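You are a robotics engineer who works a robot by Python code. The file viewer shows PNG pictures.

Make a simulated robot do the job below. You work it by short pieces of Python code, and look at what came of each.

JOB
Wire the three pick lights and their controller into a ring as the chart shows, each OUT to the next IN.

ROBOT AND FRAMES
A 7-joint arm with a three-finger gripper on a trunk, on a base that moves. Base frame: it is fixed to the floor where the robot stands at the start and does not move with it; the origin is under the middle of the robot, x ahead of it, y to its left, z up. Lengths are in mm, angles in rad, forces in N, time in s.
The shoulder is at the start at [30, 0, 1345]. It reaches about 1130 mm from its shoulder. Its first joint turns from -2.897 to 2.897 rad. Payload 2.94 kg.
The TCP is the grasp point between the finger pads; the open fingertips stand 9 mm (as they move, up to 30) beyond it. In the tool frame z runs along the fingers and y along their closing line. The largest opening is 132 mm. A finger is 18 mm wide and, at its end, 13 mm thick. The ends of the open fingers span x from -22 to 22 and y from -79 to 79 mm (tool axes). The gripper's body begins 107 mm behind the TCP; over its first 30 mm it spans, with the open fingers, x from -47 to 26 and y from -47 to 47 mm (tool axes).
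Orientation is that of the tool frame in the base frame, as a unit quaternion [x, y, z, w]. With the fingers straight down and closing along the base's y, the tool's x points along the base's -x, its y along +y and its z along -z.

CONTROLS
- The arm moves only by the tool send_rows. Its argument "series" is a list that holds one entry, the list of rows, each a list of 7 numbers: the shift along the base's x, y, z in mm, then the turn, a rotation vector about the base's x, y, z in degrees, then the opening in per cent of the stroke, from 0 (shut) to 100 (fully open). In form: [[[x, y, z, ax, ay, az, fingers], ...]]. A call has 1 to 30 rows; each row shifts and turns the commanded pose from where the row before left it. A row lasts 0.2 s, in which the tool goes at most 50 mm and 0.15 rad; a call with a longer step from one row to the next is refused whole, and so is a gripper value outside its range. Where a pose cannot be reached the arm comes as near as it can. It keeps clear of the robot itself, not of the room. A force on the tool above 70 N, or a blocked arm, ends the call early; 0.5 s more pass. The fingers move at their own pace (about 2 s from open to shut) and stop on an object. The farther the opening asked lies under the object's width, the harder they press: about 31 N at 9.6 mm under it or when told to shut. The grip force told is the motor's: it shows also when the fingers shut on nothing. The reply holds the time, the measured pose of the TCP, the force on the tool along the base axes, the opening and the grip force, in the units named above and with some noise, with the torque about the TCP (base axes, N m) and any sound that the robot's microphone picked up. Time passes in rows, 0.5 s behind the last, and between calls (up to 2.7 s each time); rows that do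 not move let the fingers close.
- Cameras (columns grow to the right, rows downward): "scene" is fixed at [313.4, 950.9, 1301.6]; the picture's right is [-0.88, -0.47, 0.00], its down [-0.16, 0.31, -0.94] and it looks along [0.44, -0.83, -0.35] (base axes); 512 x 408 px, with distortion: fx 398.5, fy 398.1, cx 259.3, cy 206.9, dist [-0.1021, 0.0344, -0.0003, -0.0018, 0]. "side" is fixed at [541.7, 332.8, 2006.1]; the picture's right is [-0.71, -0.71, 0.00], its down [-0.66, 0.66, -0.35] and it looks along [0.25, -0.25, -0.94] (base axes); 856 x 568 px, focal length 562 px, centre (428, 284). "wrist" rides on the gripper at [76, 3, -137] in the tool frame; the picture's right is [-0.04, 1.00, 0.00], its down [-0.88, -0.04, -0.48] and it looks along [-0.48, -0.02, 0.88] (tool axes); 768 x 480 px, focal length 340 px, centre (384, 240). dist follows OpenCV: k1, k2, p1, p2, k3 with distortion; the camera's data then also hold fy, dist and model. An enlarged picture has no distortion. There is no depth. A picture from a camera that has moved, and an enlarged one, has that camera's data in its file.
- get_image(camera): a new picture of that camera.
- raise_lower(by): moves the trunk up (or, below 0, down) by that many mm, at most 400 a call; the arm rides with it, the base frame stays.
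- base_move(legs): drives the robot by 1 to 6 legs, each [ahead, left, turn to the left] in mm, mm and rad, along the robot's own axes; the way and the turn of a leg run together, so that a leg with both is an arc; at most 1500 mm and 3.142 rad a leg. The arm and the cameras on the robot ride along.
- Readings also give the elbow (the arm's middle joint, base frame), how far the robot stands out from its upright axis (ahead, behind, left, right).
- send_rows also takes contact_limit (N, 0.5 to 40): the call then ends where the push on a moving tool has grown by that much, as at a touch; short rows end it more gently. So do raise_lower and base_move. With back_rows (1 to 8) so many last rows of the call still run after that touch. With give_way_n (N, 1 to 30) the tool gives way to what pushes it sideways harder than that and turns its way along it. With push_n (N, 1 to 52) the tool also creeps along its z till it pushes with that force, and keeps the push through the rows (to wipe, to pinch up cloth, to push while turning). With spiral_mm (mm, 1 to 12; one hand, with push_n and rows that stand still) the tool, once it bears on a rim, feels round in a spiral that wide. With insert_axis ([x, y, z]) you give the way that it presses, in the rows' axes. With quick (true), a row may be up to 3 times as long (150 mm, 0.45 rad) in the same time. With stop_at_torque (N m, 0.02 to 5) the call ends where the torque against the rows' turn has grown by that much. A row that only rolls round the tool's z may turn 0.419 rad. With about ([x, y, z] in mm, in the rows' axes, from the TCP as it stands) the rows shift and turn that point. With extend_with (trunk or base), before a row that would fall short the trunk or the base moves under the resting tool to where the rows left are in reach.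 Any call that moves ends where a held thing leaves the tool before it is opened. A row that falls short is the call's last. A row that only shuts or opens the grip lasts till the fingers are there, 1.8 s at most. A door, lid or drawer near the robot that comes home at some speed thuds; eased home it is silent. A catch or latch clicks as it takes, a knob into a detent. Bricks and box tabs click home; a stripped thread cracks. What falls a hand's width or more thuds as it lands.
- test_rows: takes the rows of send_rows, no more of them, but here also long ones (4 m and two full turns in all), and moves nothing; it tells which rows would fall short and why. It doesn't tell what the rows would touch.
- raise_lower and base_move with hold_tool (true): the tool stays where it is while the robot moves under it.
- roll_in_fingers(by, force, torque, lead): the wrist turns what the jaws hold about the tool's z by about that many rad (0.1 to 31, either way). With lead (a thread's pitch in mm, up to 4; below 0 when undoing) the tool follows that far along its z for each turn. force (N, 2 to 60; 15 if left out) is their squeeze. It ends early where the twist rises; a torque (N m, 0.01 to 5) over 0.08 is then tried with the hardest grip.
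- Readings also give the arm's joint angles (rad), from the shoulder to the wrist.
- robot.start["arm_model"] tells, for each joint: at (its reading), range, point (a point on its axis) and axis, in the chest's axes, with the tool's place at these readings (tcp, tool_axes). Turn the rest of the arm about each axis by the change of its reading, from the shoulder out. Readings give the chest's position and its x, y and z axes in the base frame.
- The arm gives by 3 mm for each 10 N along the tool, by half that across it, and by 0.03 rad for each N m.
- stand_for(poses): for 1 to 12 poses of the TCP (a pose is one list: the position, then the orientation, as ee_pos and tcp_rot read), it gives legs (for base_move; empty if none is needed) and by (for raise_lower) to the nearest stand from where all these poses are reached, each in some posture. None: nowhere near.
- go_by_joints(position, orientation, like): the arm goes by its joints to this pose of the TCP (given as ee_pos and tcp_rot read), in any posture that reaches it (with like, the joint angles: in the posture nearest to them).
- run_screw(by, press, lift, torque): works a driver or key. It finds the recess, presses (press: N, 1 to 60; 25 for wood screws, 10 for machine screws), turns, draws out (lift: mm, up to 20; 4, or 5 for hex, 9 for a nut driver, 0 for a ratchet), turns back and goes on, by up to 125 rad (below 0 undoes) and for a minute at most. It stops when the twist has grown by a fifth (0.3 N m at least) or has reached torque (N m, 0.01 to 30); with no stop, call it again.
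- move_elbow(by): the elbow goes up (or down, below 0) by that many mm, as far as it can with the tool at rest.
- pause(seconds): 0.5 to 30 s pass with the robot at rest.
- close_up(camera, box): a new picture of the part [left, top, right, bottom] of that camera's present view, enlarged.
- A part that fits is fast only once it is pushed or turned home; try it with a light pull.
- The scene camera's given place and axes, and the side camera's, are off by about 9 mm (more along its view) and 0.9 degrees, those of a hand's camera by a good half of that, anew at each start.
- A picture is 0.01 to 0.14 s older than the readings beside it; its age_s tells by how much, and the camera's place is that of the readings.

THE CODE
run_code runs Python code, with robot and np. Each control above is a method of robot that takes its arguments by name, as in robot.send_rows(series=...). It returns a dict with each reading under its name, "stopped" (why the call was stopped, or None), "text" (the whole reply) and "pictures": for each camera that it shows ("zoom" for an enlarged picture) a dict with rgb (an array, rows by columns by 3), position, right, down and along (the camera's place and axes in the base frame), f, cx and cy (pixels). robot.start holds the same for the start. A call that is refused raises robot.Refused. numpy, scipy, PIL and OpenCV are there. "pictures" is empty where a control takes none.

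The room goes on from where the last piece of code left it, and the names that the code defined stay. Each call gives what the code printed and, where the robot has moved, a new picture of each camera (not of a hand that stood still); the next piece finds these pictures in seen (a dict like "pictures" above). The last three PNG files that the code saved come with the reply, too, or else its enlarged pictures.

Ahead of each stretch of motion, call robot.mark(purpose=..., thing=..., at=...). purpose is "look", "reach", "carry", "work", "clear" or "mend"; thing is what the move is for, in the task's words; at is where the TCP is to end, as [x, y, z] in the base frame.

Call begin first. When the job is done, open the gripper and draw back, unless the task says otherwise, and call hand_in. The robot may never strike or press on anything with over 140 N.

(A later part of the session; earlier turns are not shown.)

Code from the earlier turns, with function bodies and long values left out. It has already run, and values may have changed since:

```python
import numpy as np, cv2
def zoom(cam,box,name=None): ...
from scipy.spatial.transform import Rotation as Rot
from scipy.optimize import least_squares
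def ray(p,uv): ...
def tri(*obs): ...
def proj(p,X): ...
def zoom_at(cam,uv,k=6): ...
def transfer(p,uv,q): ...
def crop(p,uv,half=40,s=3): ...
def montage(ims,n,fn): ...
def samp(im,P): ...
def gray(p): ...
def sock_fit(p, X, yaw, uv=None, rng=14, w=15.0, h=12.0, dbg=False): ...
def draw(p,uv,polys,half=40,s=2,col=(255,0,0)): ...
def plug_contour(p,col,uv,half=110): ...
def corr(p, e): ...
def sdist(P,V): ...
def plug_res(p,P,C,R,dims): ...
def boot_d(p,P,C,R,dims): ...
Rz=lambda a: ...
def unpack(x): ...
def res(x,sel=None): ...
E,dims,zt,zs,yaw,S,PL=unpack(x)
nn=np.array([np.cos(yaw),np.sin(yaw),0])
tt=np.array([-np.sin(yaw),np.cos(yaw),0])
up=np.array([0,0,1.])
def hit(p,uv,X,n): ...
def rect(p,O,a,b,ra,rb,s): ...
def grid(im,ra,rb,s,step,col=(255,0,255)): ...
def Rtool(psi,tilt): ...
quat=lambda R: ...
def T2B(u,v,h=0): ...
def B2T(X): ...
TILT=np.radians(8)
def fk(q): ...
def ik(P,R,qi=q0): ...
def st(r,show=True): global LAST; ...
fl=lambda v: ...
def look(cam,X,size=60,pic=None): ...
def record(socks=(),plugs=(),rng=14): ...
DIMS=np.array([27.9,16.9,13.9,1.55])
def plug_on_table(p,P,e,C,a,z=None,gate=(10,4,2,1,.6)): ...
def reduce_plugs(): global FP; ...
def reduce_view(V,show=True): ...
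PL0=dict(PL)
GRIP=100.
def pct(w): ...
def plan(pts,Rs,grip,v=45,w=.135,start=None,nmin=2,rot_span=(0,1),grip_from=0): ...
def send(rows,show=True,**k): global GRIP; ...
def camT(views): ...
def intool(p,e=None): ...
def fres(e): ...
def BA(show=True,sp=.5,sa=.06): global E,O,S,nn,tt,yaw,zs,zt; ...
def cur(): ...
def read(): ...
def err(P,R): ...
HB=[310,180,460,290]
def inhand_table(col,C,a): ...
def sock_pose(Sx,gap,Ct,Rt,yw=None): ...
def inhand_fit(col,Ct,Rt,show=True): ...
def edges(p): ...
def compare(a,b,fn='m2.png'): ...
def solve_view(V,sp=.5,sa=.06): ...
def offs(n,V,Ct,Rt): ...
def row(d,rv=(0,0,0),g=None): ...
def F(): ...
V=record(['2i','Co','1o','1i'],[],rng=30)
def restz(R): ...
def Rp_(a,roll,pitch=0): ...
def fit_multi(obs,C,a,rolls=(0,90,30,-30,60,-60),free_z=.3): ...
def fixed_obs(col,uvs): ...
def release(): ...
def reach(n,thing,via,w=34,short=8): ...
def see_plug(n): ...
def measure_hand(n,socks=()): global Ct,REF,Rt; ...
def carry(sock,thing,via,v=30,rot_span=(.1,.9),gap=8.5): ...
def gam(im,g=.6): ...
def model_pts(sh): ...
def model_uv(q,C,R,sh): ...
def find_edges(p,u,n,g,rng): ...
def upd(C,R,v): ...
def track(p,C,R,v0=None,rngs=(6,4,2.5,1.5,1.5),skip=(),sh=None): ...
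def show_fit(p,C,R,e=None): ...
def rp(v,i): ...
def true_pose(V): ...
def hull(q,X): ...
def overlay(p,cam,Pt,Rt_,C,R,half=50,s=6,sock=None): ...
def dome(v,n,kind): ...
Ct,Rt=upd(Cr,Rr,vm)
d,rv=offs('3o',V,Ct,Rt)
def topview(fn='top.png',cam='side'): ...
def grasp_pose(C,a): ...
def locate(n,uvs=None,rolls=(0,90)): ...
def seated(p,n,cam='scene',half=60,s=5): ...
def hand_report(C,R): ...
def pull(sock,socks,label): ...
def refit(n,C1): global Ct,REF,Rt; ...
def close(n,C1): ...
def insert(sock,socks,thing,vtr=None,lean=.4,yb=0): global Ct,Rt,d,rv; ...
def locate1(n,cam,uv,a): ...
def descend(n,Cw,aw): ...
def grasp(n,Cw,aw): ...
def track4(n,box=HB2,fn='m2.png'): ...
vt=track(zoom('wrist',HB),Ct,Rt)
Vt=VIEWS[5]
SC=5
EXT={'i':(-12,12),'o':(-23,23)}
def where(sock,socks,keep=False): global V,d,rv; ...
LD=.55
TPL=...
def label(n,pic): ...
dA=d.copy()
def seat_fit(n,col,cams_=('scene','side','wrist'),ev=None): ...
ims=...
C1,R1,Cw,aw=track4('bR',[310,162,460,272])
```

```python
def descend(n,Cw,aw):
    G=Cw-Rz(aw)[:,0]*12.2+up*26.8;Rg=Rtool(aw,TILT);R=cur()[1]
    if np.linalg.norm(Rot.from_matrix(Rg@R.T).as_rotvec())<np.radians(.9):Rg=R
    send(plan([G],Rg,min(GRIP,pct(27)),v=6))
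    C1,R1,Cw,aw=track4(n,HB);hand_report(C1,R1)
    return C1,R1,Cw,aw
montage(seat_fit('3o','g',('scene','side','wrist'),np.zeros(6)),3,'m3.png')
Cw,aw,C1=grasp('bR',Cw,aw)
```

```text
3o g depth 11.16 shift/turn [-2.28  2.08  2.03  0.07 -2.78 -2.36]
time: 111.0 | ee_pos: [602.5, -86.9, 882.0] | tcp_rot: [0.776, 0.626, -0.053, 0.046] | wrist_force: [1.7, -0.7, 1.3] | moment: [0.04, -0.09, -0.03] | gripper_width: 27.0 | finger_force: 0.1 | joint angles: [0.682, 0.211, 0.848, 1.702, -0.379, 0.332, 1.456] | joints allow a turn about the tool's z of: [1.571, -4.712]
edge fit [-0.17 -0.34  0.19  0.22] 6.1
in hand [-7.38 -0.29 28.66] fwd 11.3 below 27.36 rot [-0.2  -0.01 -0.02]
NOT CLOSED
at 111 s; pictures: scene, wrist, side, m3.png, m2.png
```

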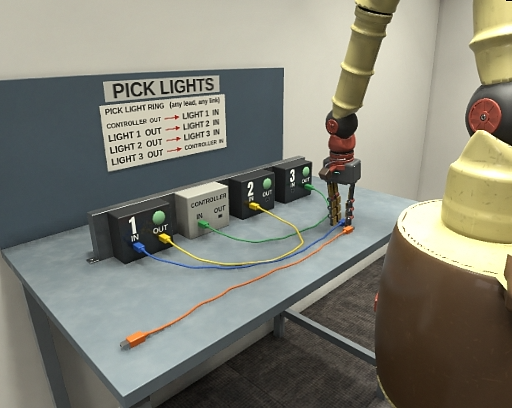

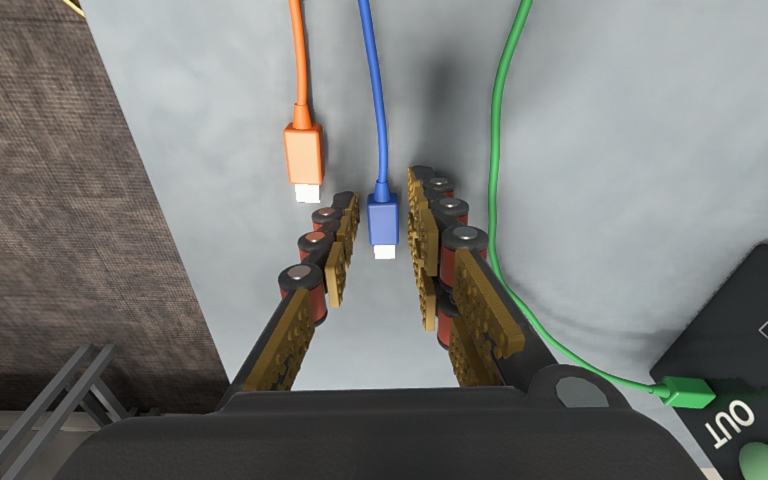

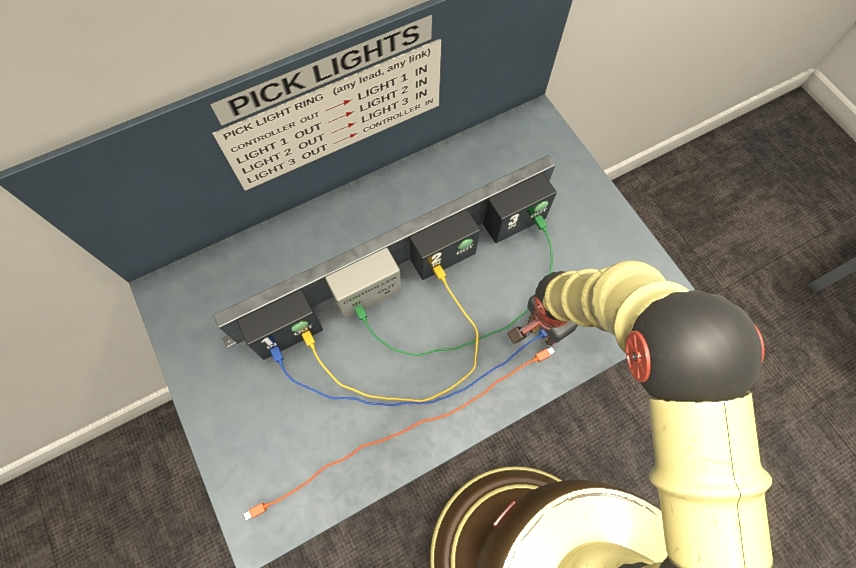

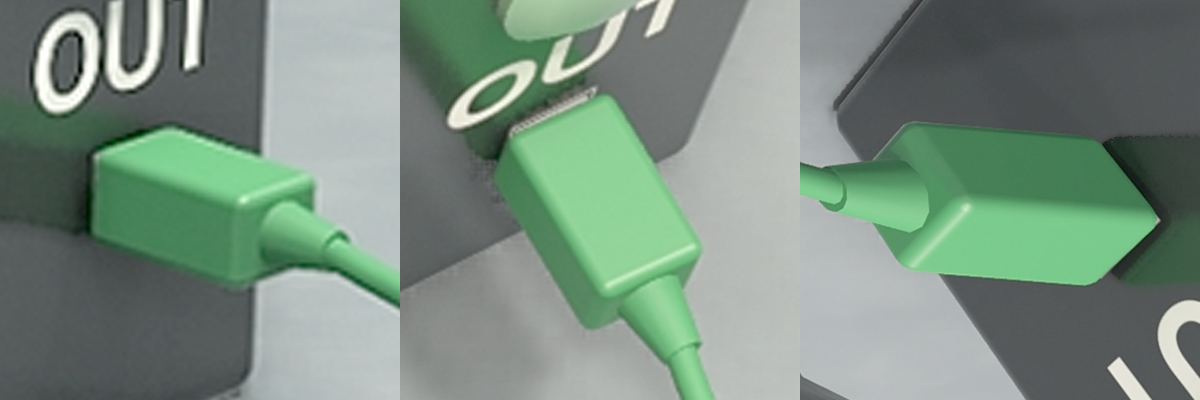

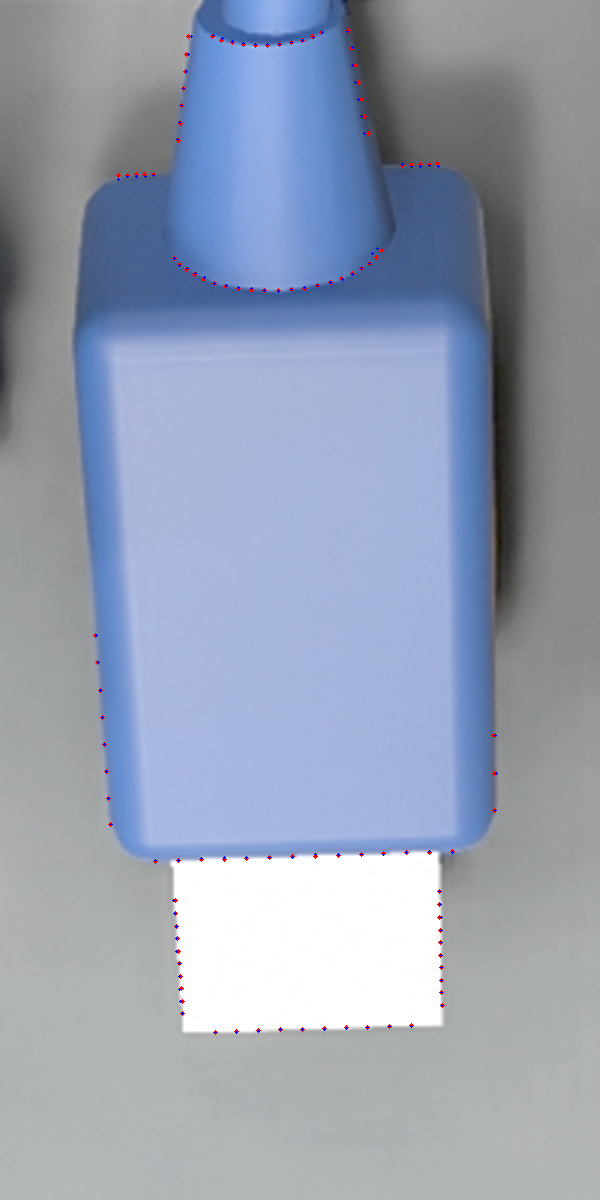

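```python
def close_adj(n,C1,R1,aw,tgt=12.3):
    e=tgt-C1@R1[:,0]
    send([row(-Rz(aw)[:,0]*e+up*.3),[0,0,0,0,0,0,0]]);refit(n,C1+R1[:,0]*e*.7)
close_adj('bR',C1,R1,aw)
```

```text
time: 112.9 | ee_pos: [600.4, -84.5, 882.3] | tcp_rot: [0.776, 0.626, -0.053, 0.045] | wrist_force: [0.0, 0.4, -0.3] | moment: [0.0, 0.02, -0.01] | gripper_width: 16.5 | finger_force: 31.0 | joint angles: [0.677, 0.206, 0.85, 1.707, -0.379, 0.332, 1.461] | joints allow a turn about the tool's z of: [1.571, -4.712]
cost 5.5
in hand [-8.4  -0.19 28.71] fwd 12.32 below 27.26 rot [-0.15  0.01  0.03]
at 113 s; pictures: scene, wrist, side, m2.png
```

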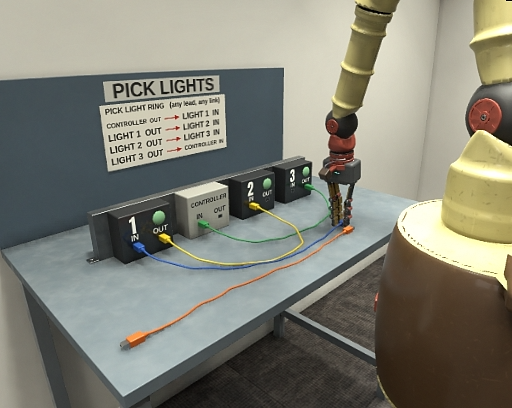

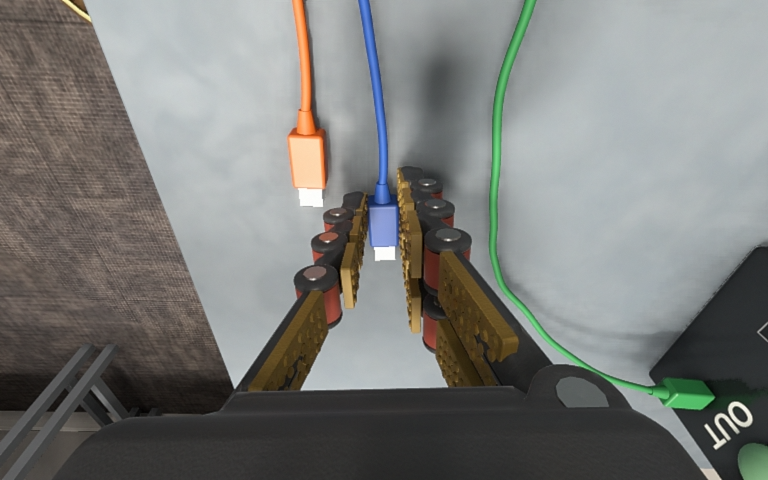

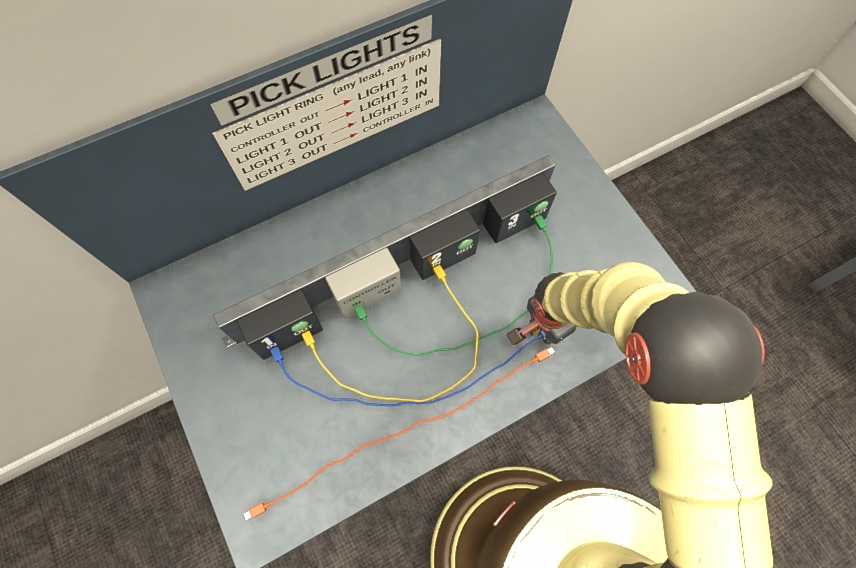

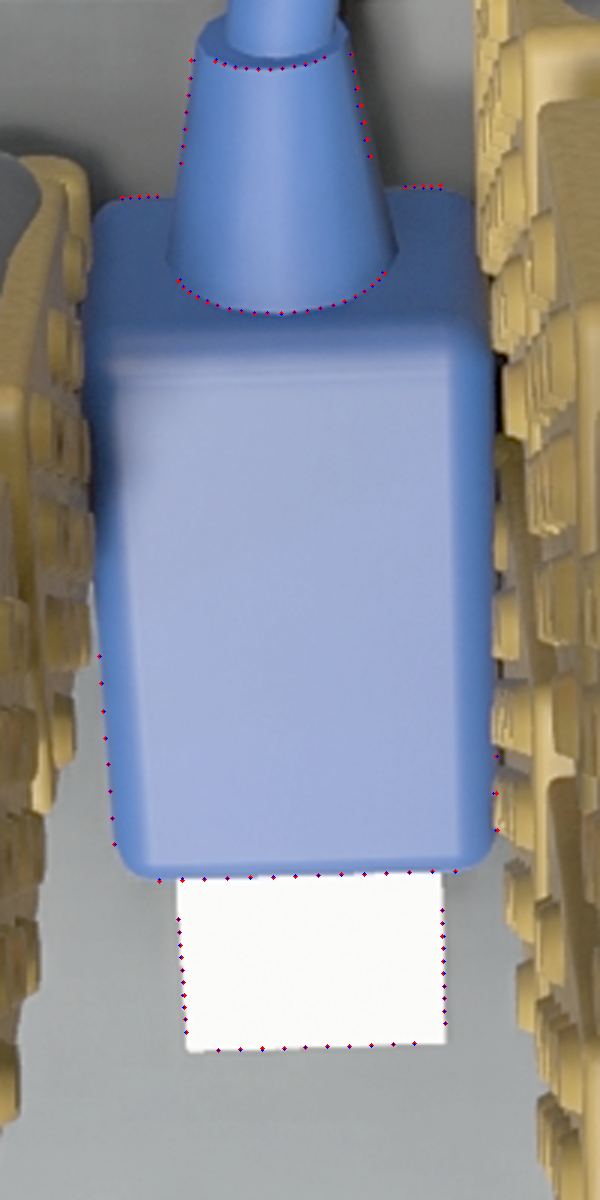

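```python
carry('Co',"blue lead's right plug to CONTROLLER OUT",[T2B(184,-226,70),T2B(140,-196,114),T2B(45,-138,124),T2B(-38,-88,96)],v=32,rot_span=(.06,.9))
where('Co',['Co','2o','LCi','L2i'])
vt=track(zoom('wrist',HB),Ct,Rt);print(vt[:3])
```

```text
17 every row is in reach
time: 117.4 | ee_pos: [849.6, 103.2, 915.0] | tcp_rot: [0.146, 0.987, -0.008, 0.069] | wrist_force: [0.9, -0.5, -0.3] | moment: [-0.04, -0.02, -0.02] | gripper_width: 17.1 | finger_force: 30.8 | joint angles: [0.218, 0.428, 0.616, 1.515, -0.01, 0.438, 0.082] | joints allow a turn about the tool's z of: [2.793, -2.967]
  err [ 0.83  1.57 -0.1 ] [ 0.06 -0.13 -0.03]  read-cam [-1.91 -1.02  0.04]
Co [ 6.69 19.03] 0.96
2o [12.11 18.28] 0.79
LCi 0.72 L2i 0.99 view e [-0.54 -1.77 -0.64  0.07 -0.03 -0.01] cost 6.74
tip-socket left,ahead,up [  1.2  -10.13  -0.73] rot about ahead,left,up [ 0.06 -0.04 -0.04]
(array([ 0.54, -0.01, -0.84,  0.63, -0.58, -0.44]), np.float64(6.607688263344158), {0: 0.33, 1: 0.03, 2: -0.16, 3: -0.17, 4: 0.07, 5: -0.06, 6: 0.07, 7: -0.79})
at 117 s; pictures: scene, wrist, side, m.png, m2.png
```

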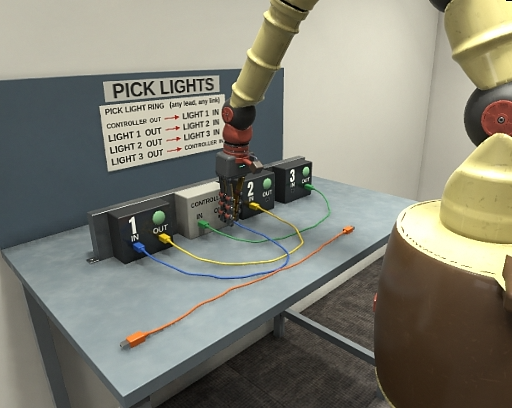

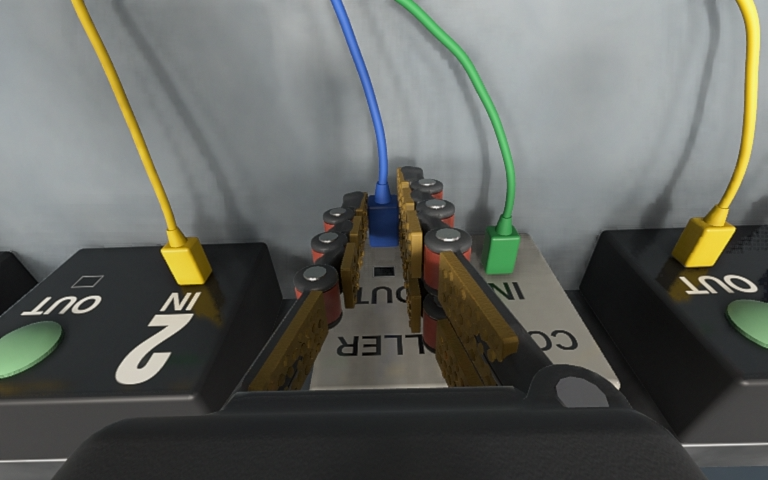

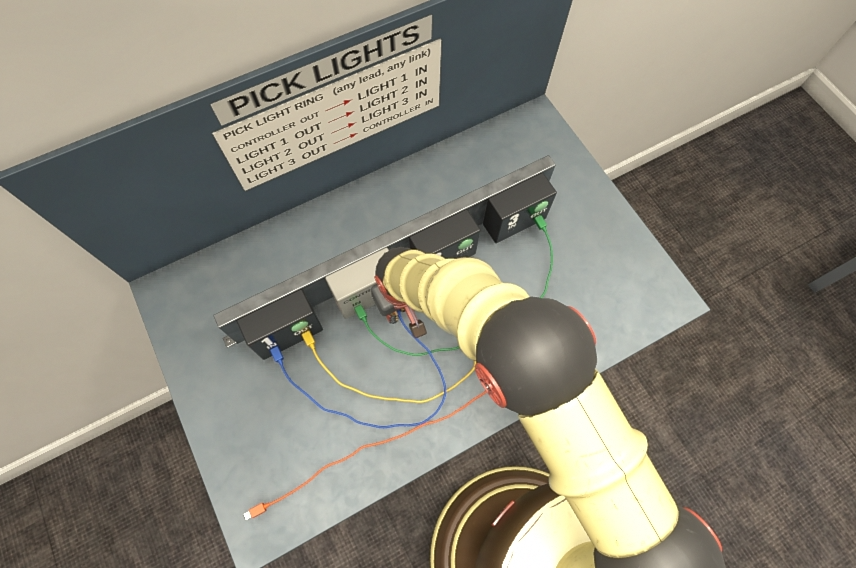

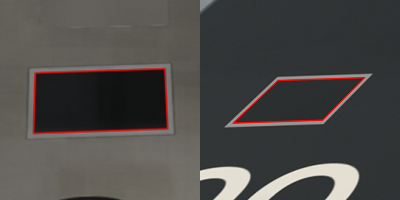

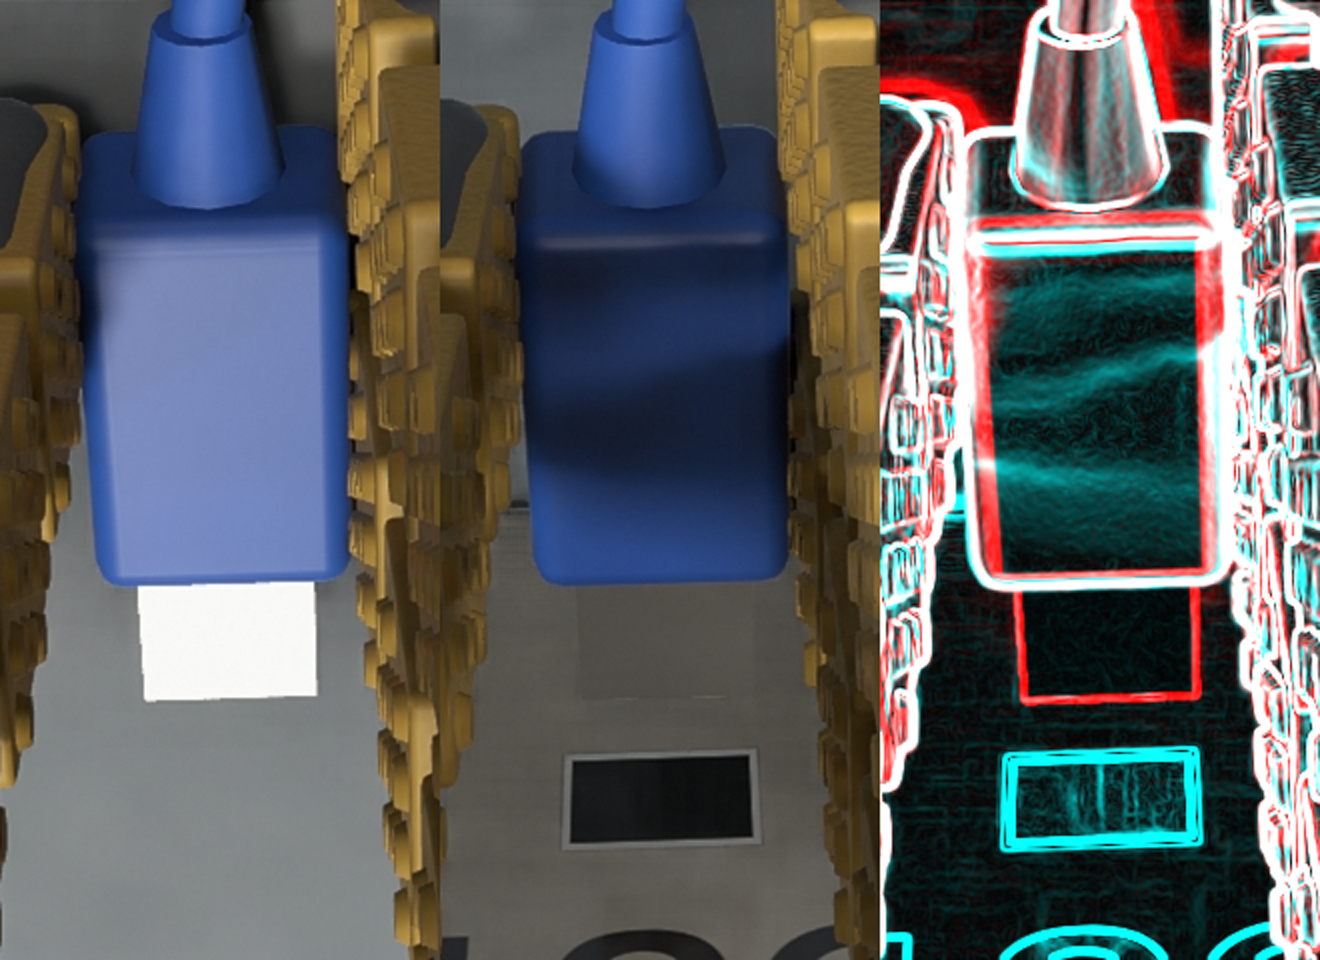

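```python
mk=['2o','L2i','L1o']
ok=insert('Co',mk,"blue lead's plug into CONTROLLER OUT",vt[0]*[0,1,0,0,0,1]);print(ok)
if ok and d@nn>12.5: pull('Co',mk,'CONTROLLER OUT')
topview('top.png','scene');
```

```text
tip-socket left,ahead,up [  0.98 -10.13  -0.73] rot about ahead,left,up [ 0.06 -0.04 -0.48]
time: 119.4 | ee_pos: [866.3, 98.4, 914.0] | tcp_rot: [0.142, 0.987, -0.011, 0.071] | wrist_force: [-3.4, 0.3, 3.4] | moment: [-0.01, -0.06, -0.02] | gripper_width: 17.1 | finger_force: 30.5 | joint angles: [0.22, 0.466, 0.599, 1.47, -0.023, 0.461, 0.084] | joints allow a turn about the tool's z of: [2.793, -2.967]
F left,ahead,up [-0.69 -3.34  3.4 ]
2o [4.01 4.43] 0.76
L2i 1.0 L1o 0.8 view e [ 0.72 -0.26 -0.38  0.03 -0.11  0.04] cost 2.61
tip-socket left,ahead,up [ 0.53  6.89 -0.89] rot about ahead,left,up [-0.36 -0.26 -0.03]
time: 122.8 | ee_pos: [872.2, 98.4, 914.6] | tcp_rot: [0.142, 0.988, -0.01, 0.064] | wrist_force: [-5.6, -0.6, 4.0] | moment: [-0.02, 0.1, 0.05] | gripper_width: 17.1 | finger_force: 30.5 | joint angles: [0.22, 0.487, 0.585, 1.443, -0.019, 0.492, 0.082] | joints allow a turn about the tool's z of: [2.793, -2.967] | heard: snap | stopped in row 14: the force on the tool changed by as much as was asked; the commanded pose now lies on the row's line, as far along as the tool got
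F left,ahead,up [-2.18 -5.19  4.  ]
2o [12.81 11.36] 0.69
L2i 0.99 L1o 0.7 view e [-0.08 -1.15 -0.26  0.04 -0.15 -0.05] cost 3.79
tip-socket left,ahead,up [ 0.38 13.41 -0.91] rot about ahead,left,up [-0.35  0.56 -0.08]
True
time: 123.7 | ee_pos: [871.8, 97.3, 913.7] | tcp_rot: [0.142, 0.987, -0.009, 0.076] | wrist_force: [5.4, -2.2, 0.8] | mean force: [5.03, -2.63, 0.34] | moment: [-0.05, -0.09, 0.02] | gripper_width: 17.1 | finger_force: 31.2 | joint angles: [0.222, 0.464, 0.599, 1.466, -0.012, 0.45, 0.073] | joints allow a turn about the tool's z of: [2.793, -2.967]
F left,ahead,up [-0.56  5.8   0.8 ]
2o [1.77 5.35] 0.78
L2i 1.0 L1o 0.72 view e [ 1.37 -0.17 -1.3   0.02 -0.05  0.09] cost 3.79
tip-socket left,ahead,up [ 0.44 13.17 -0.75] rot about ahead,left,up [-0.04 -0.8  -0.11]
at 124 s; pictures: scene, wrist, side, m.png, m2.png, top.png
```

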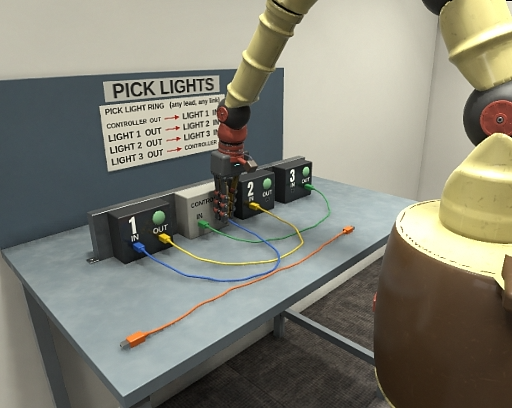

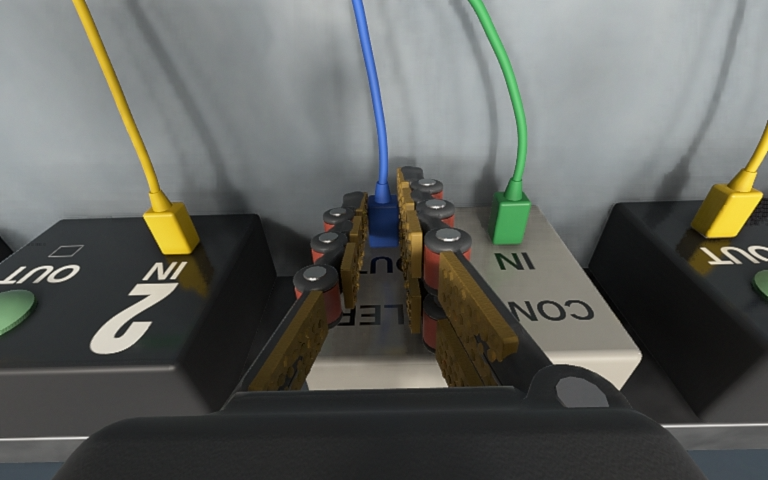

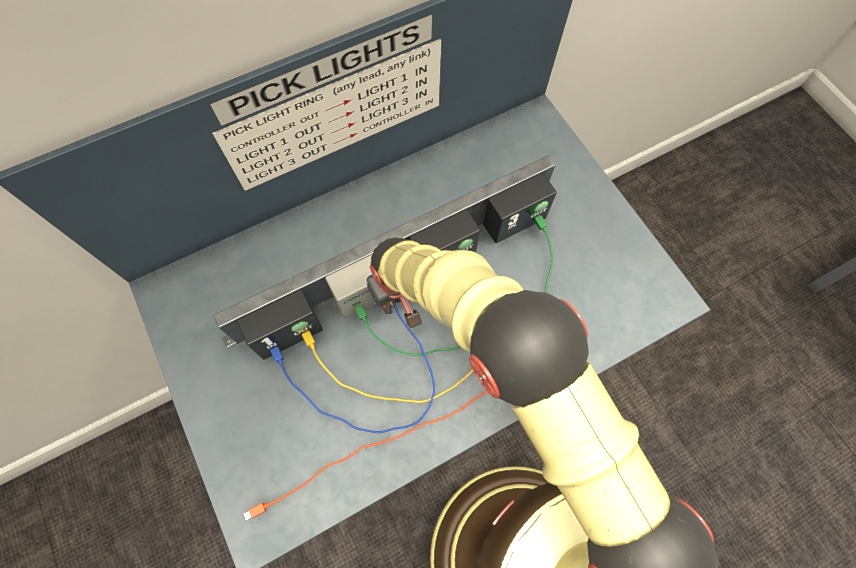

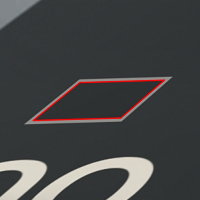

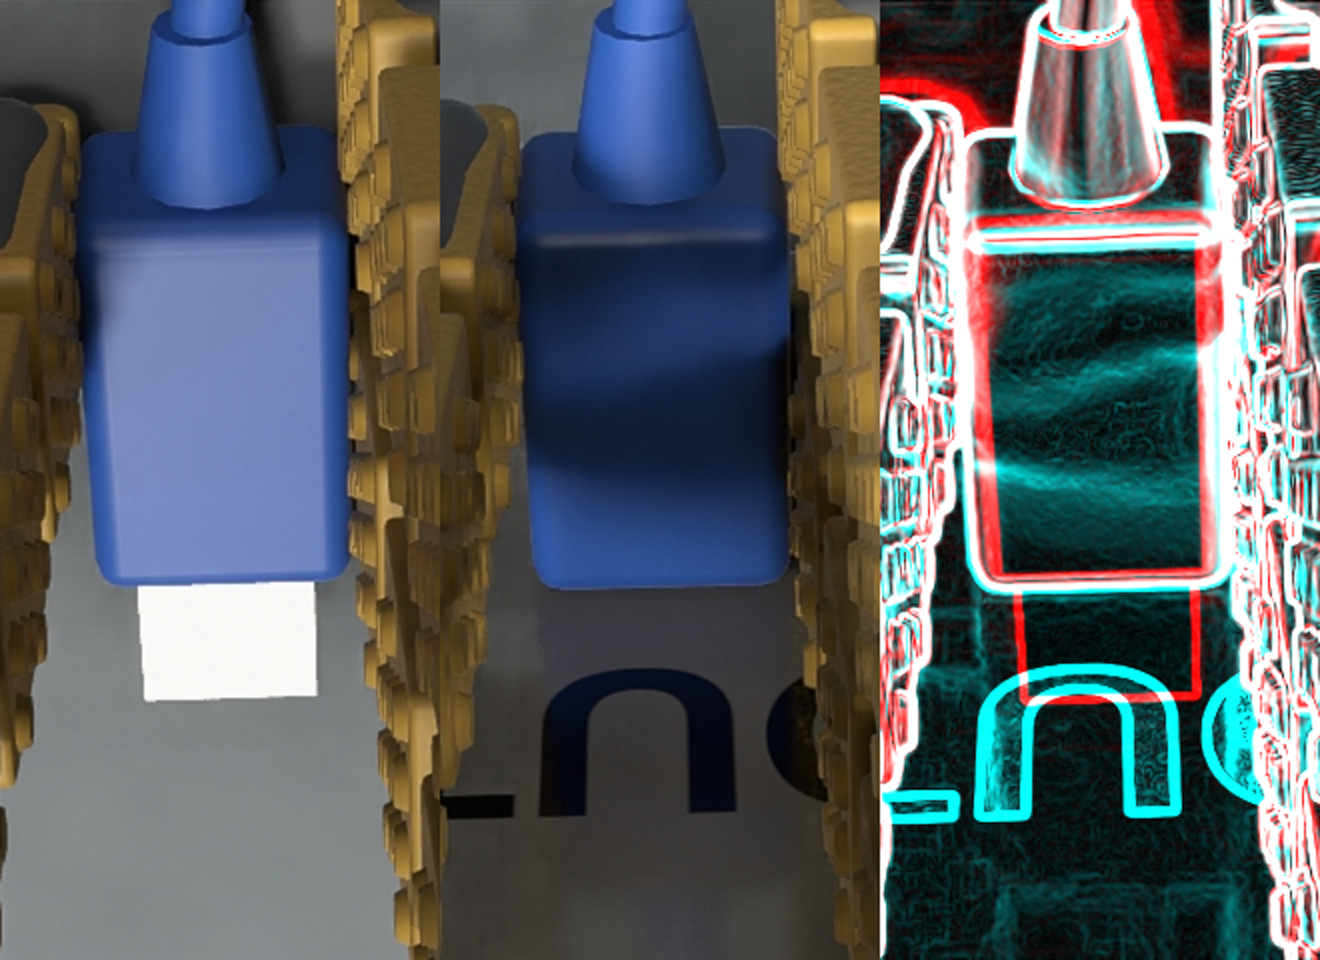

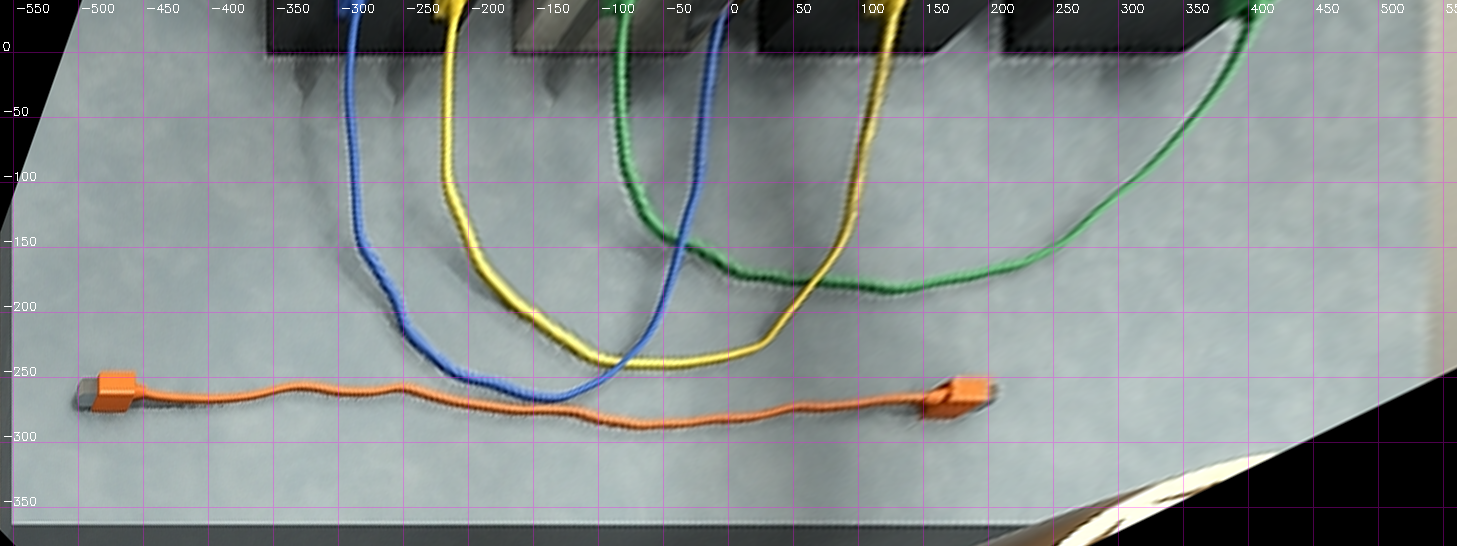

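```python
PL['oR']=locate1('oR','scene',(347.5,230),PL0['oR'][1]);print(B2T(PL0['oR'][0]),np.degrees(PL0['oR'][1]))
if np.linalg.norm(PL['oR'][0]-PL0['oR'][0])<2.5: PL['oR']=((PL['oR'][0]+PL0['oR'][0])/2,PL0['oR'][1])
release()
C,a=reach('oR',"orange lead's right plug",[T2B(-35,-85,120),T2B(60,-190,132),T2B(135,-258,118)],w=32,short=10)
C1,R1,Cw,aw=track4('oR');print(Cw,PL['oR'])
```

```text
oR scene [ 166.28 -271.09    7.  ] -107.2 0.086 -0.21
[ 166.69 -271.      7.  ] -107.50169784186653
time: 126.6 | ee_pos: [851.1, 103.3, 944.5] | tcp_rot: [0.143, 0.987, -0.009, 0.07] | wrist_force: [0.4, -0.8, -0.3] | moment: [-0.03, 0.01, -0.02] | gripper_width: 34.2 | finger_force: 0.1 | joint angles: [0.22, 0.384, 0.597, 1.531, -0.01, 0.483, 0.075] | joints allow a turn about the tool's z of: [2.793, -2.967]
16 every row is in reach
time: 130.4 | ee_pos: [574.3, -40.3, 892.6] | tcp_rot: [0.806, 0.588, -0.056, 0.041] | wrist_force: [0.0, -0.4, 0.3] | moment: [0.05, 0.0, 0.03] | gripper_width: 31.3 | finger_force: 0.2 | joint angles: [0.632, 0.082, 0.916, 1.794, -0.417, 0.326, 1.644] | joints allow a turn about the tool's z of: [1.396, -5.061]
  err [-0.66 -1.78  2.83] [-0.08  0.07 -0.25]  read-cam [-0.38  0.36 -1.95]
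oR moved [-0.23 -1.19  0.  ] 0.43 fit 0.122 0.07
edge fit [-0.65  0.05  1.31  0.1 ] 5.7
[571.78 -50.81 856.42] (array([571.53, -51.42, 855.11]), np.float64(-1.8687033016523258))
at 130 s; pictures: scene, wrist, side, m.png, m2.png
```

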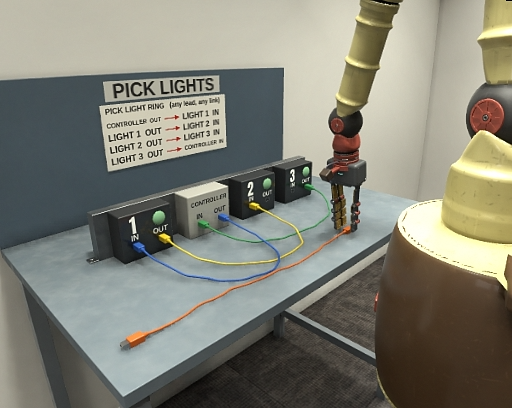

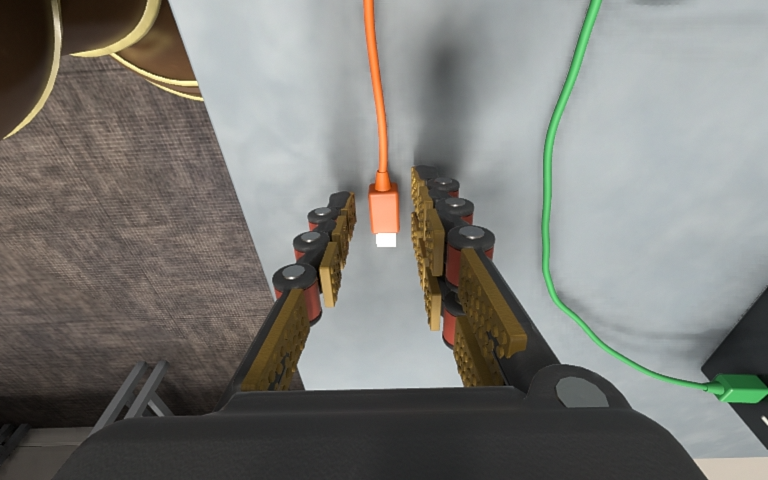

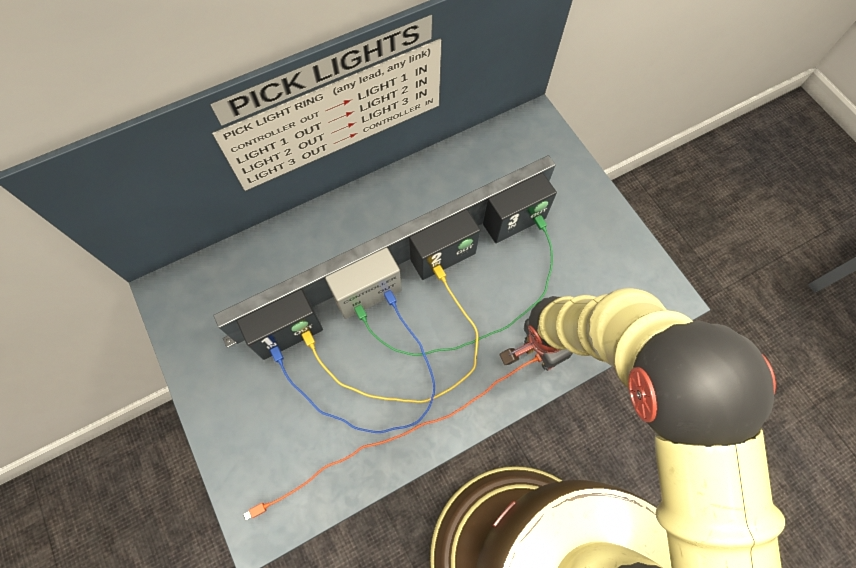

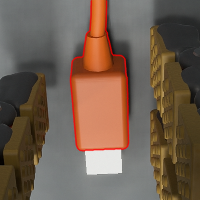

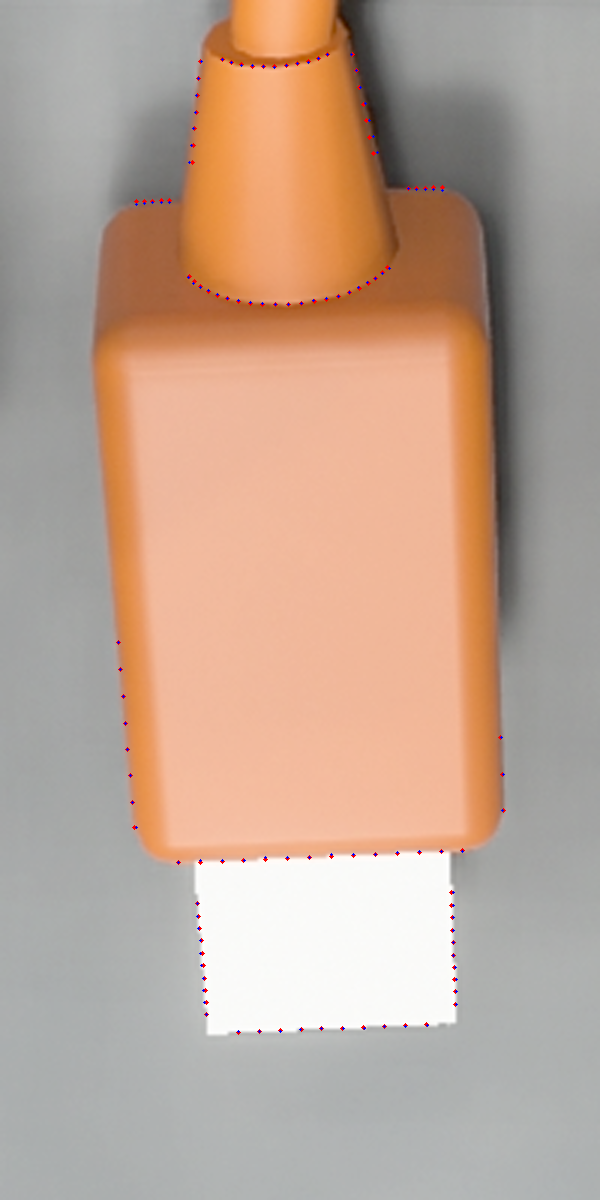

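```python
def grasp(n,Cw,aw):
    C1,R1,Cw,aw=descend(n,Cw,aw);f=C1@R1[:,0];b=-C1@R1[:,2]
    if 11.7<f<12.9 and b<28: close(n,C1)
    elif 10.3<f<14.2 and b<28: close_adj(n,C1,R1,aw)
    else: print('NOT CLOSED')
    return Cw,aw,C1,R1
Cw,aw,C1,R1=grasp('oR',Cw,aw)
```

```text
time: 131.4 | ee_pos: [575.1, -39.7, 882.6] | tcp_rot: [0.806, 0.588, -0.055, 0.041] | wrist_force: [-0.1, -0.5, 2.9] | moment: [0.03, -0.06, -0.03] | gripper_width: 26.8 | finger_force: 0.0 | joint angles: [0.628, 0.098, 0.937, 1.775, -0.436, 0.312, 1.669] | joints allow a turn about the tool's z of: [1.396, -5.236]
edge fit [-0.72  0.59  0.35  0.01] 4.8
in hand [-8.01  0.06 28.63] fwd 11.89 below 27.25 rot [-0.   -0.04  0.75]
time: 132.6 | ee_pos: [575.5, -38.9, 882.2] | tcp_rot: [0.806, 0.588, -0.055, 0.041] | wrist_force: [1.1, -1.0, 0.5] | mean force: [-0.29, -0.37, 1.46] | moment: [0.04, -0.02, 0.0] | gripper_width: 17.1 | finger_force: 30.5 | joint angles: [0.628, 0.101, 0.937, 1.775, -0.435, 0.312, 1.665] | joints allow a turn about the tool's z of: [1.396, -5.236]
cost 5.0
in hand [-8.41 -0.17 27.72] fwd 12.16 below 26.3 rot [-0.02 -0.06 -0.36]
at 133 s; pictures: scene, wrist, side, m2.png
```

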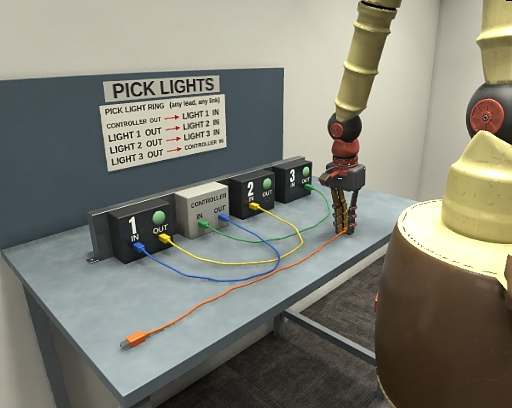

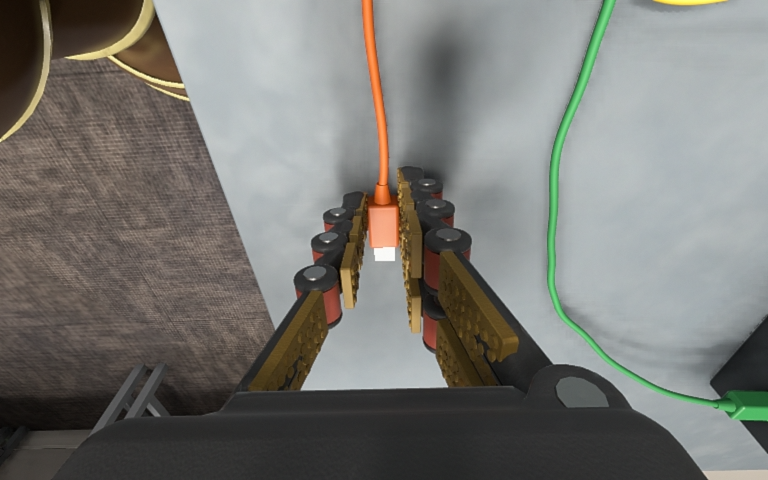

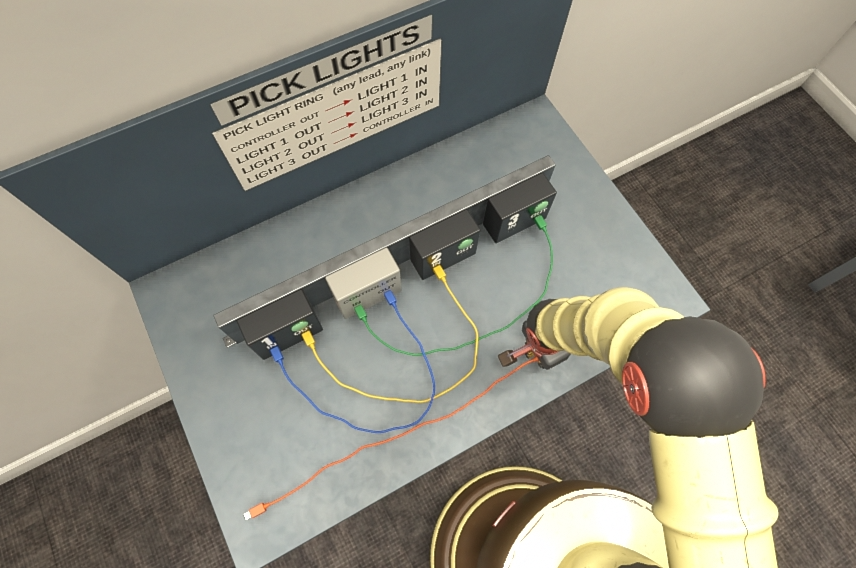

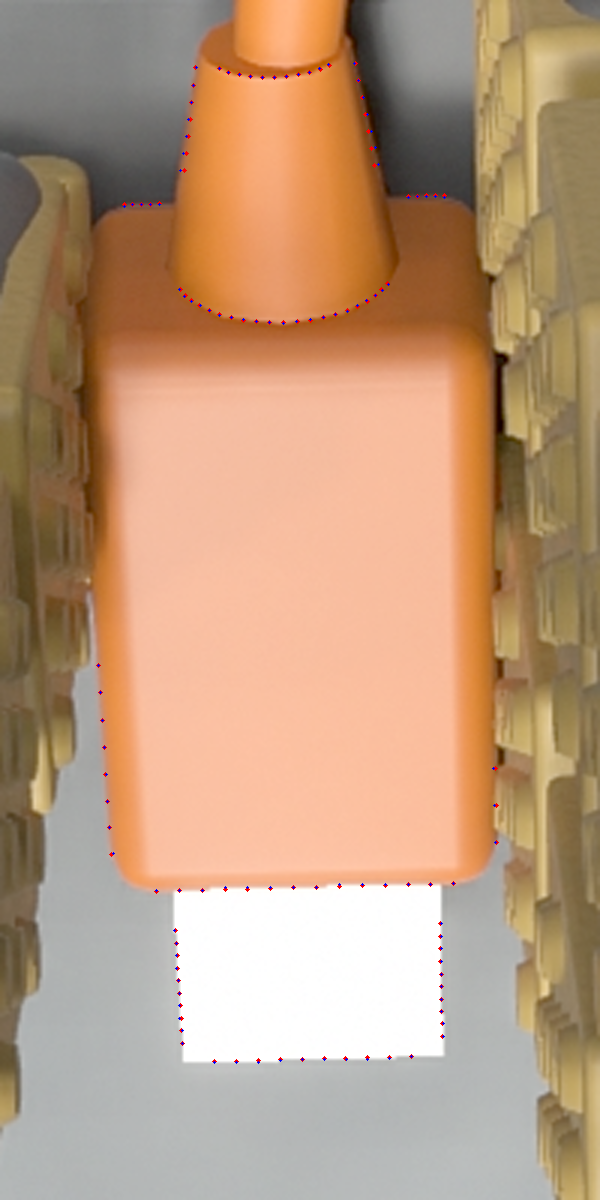

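```python
carry('3i',"orange lead's right plug to LIGHT 3 IN",[T2B(165,-266,62),T2B(212,-215,92),T2B(244,-115,84)],v=28,rot_span=(.1,.92))
where('3i',['3i','2o','L3o','L2i'])
vt=track(zoom('wrist',HB),Ct,Rt);print(vt[:3])
```

```text
18 every row is in reach
time: 137.0 | ee_pos: [759.9, -192.6, 912.1] | tcp_rot: [0.144, 0.987, -0.01, 0.069] | wrist_force: [0.4, -0.2, -0.4] | moment: [0.0, 0.0, 0.01] | gripper_width: 17.1 | finger_force: 30.7 | joint angles: [0.728, 0.562, 0.536, 1.372, 0.117, 0.541, -0.536] | joints allow a turn about the tool's z of: [3.491, -2.443]
  err [-0.09  0.96 -0.2 ] [-0.23 -0.25 -0.28]  read-cam [-1.82  0.62 -1.79]
3i [ 2.98 12.54] 1.06
2o [ 4.11 12.83] 0.79
L3o 0.95 L2i 1.0 view e [-0.42 -1.03  0.33  0.06  0.03 -0.01] cost 2.97
tip-socket left,ahead,up [ 0.39 -9.54 -1.01] rot about ahead,left,up [-0.12 -0.25 -0.25]
(array([ 0.69, -0.08, -1.04,  0.33, -0.68, -0.31]), np.float64(6.571830018311656), {0: 0.53, 1: 0.2, 2: -0.2, 3: -0.27, 4: 0.05, 5: -0.01, 6: 0.07, 7: -0.71})
at 137 s; pictures: scene, wrist, side, m.png, m2.png
```

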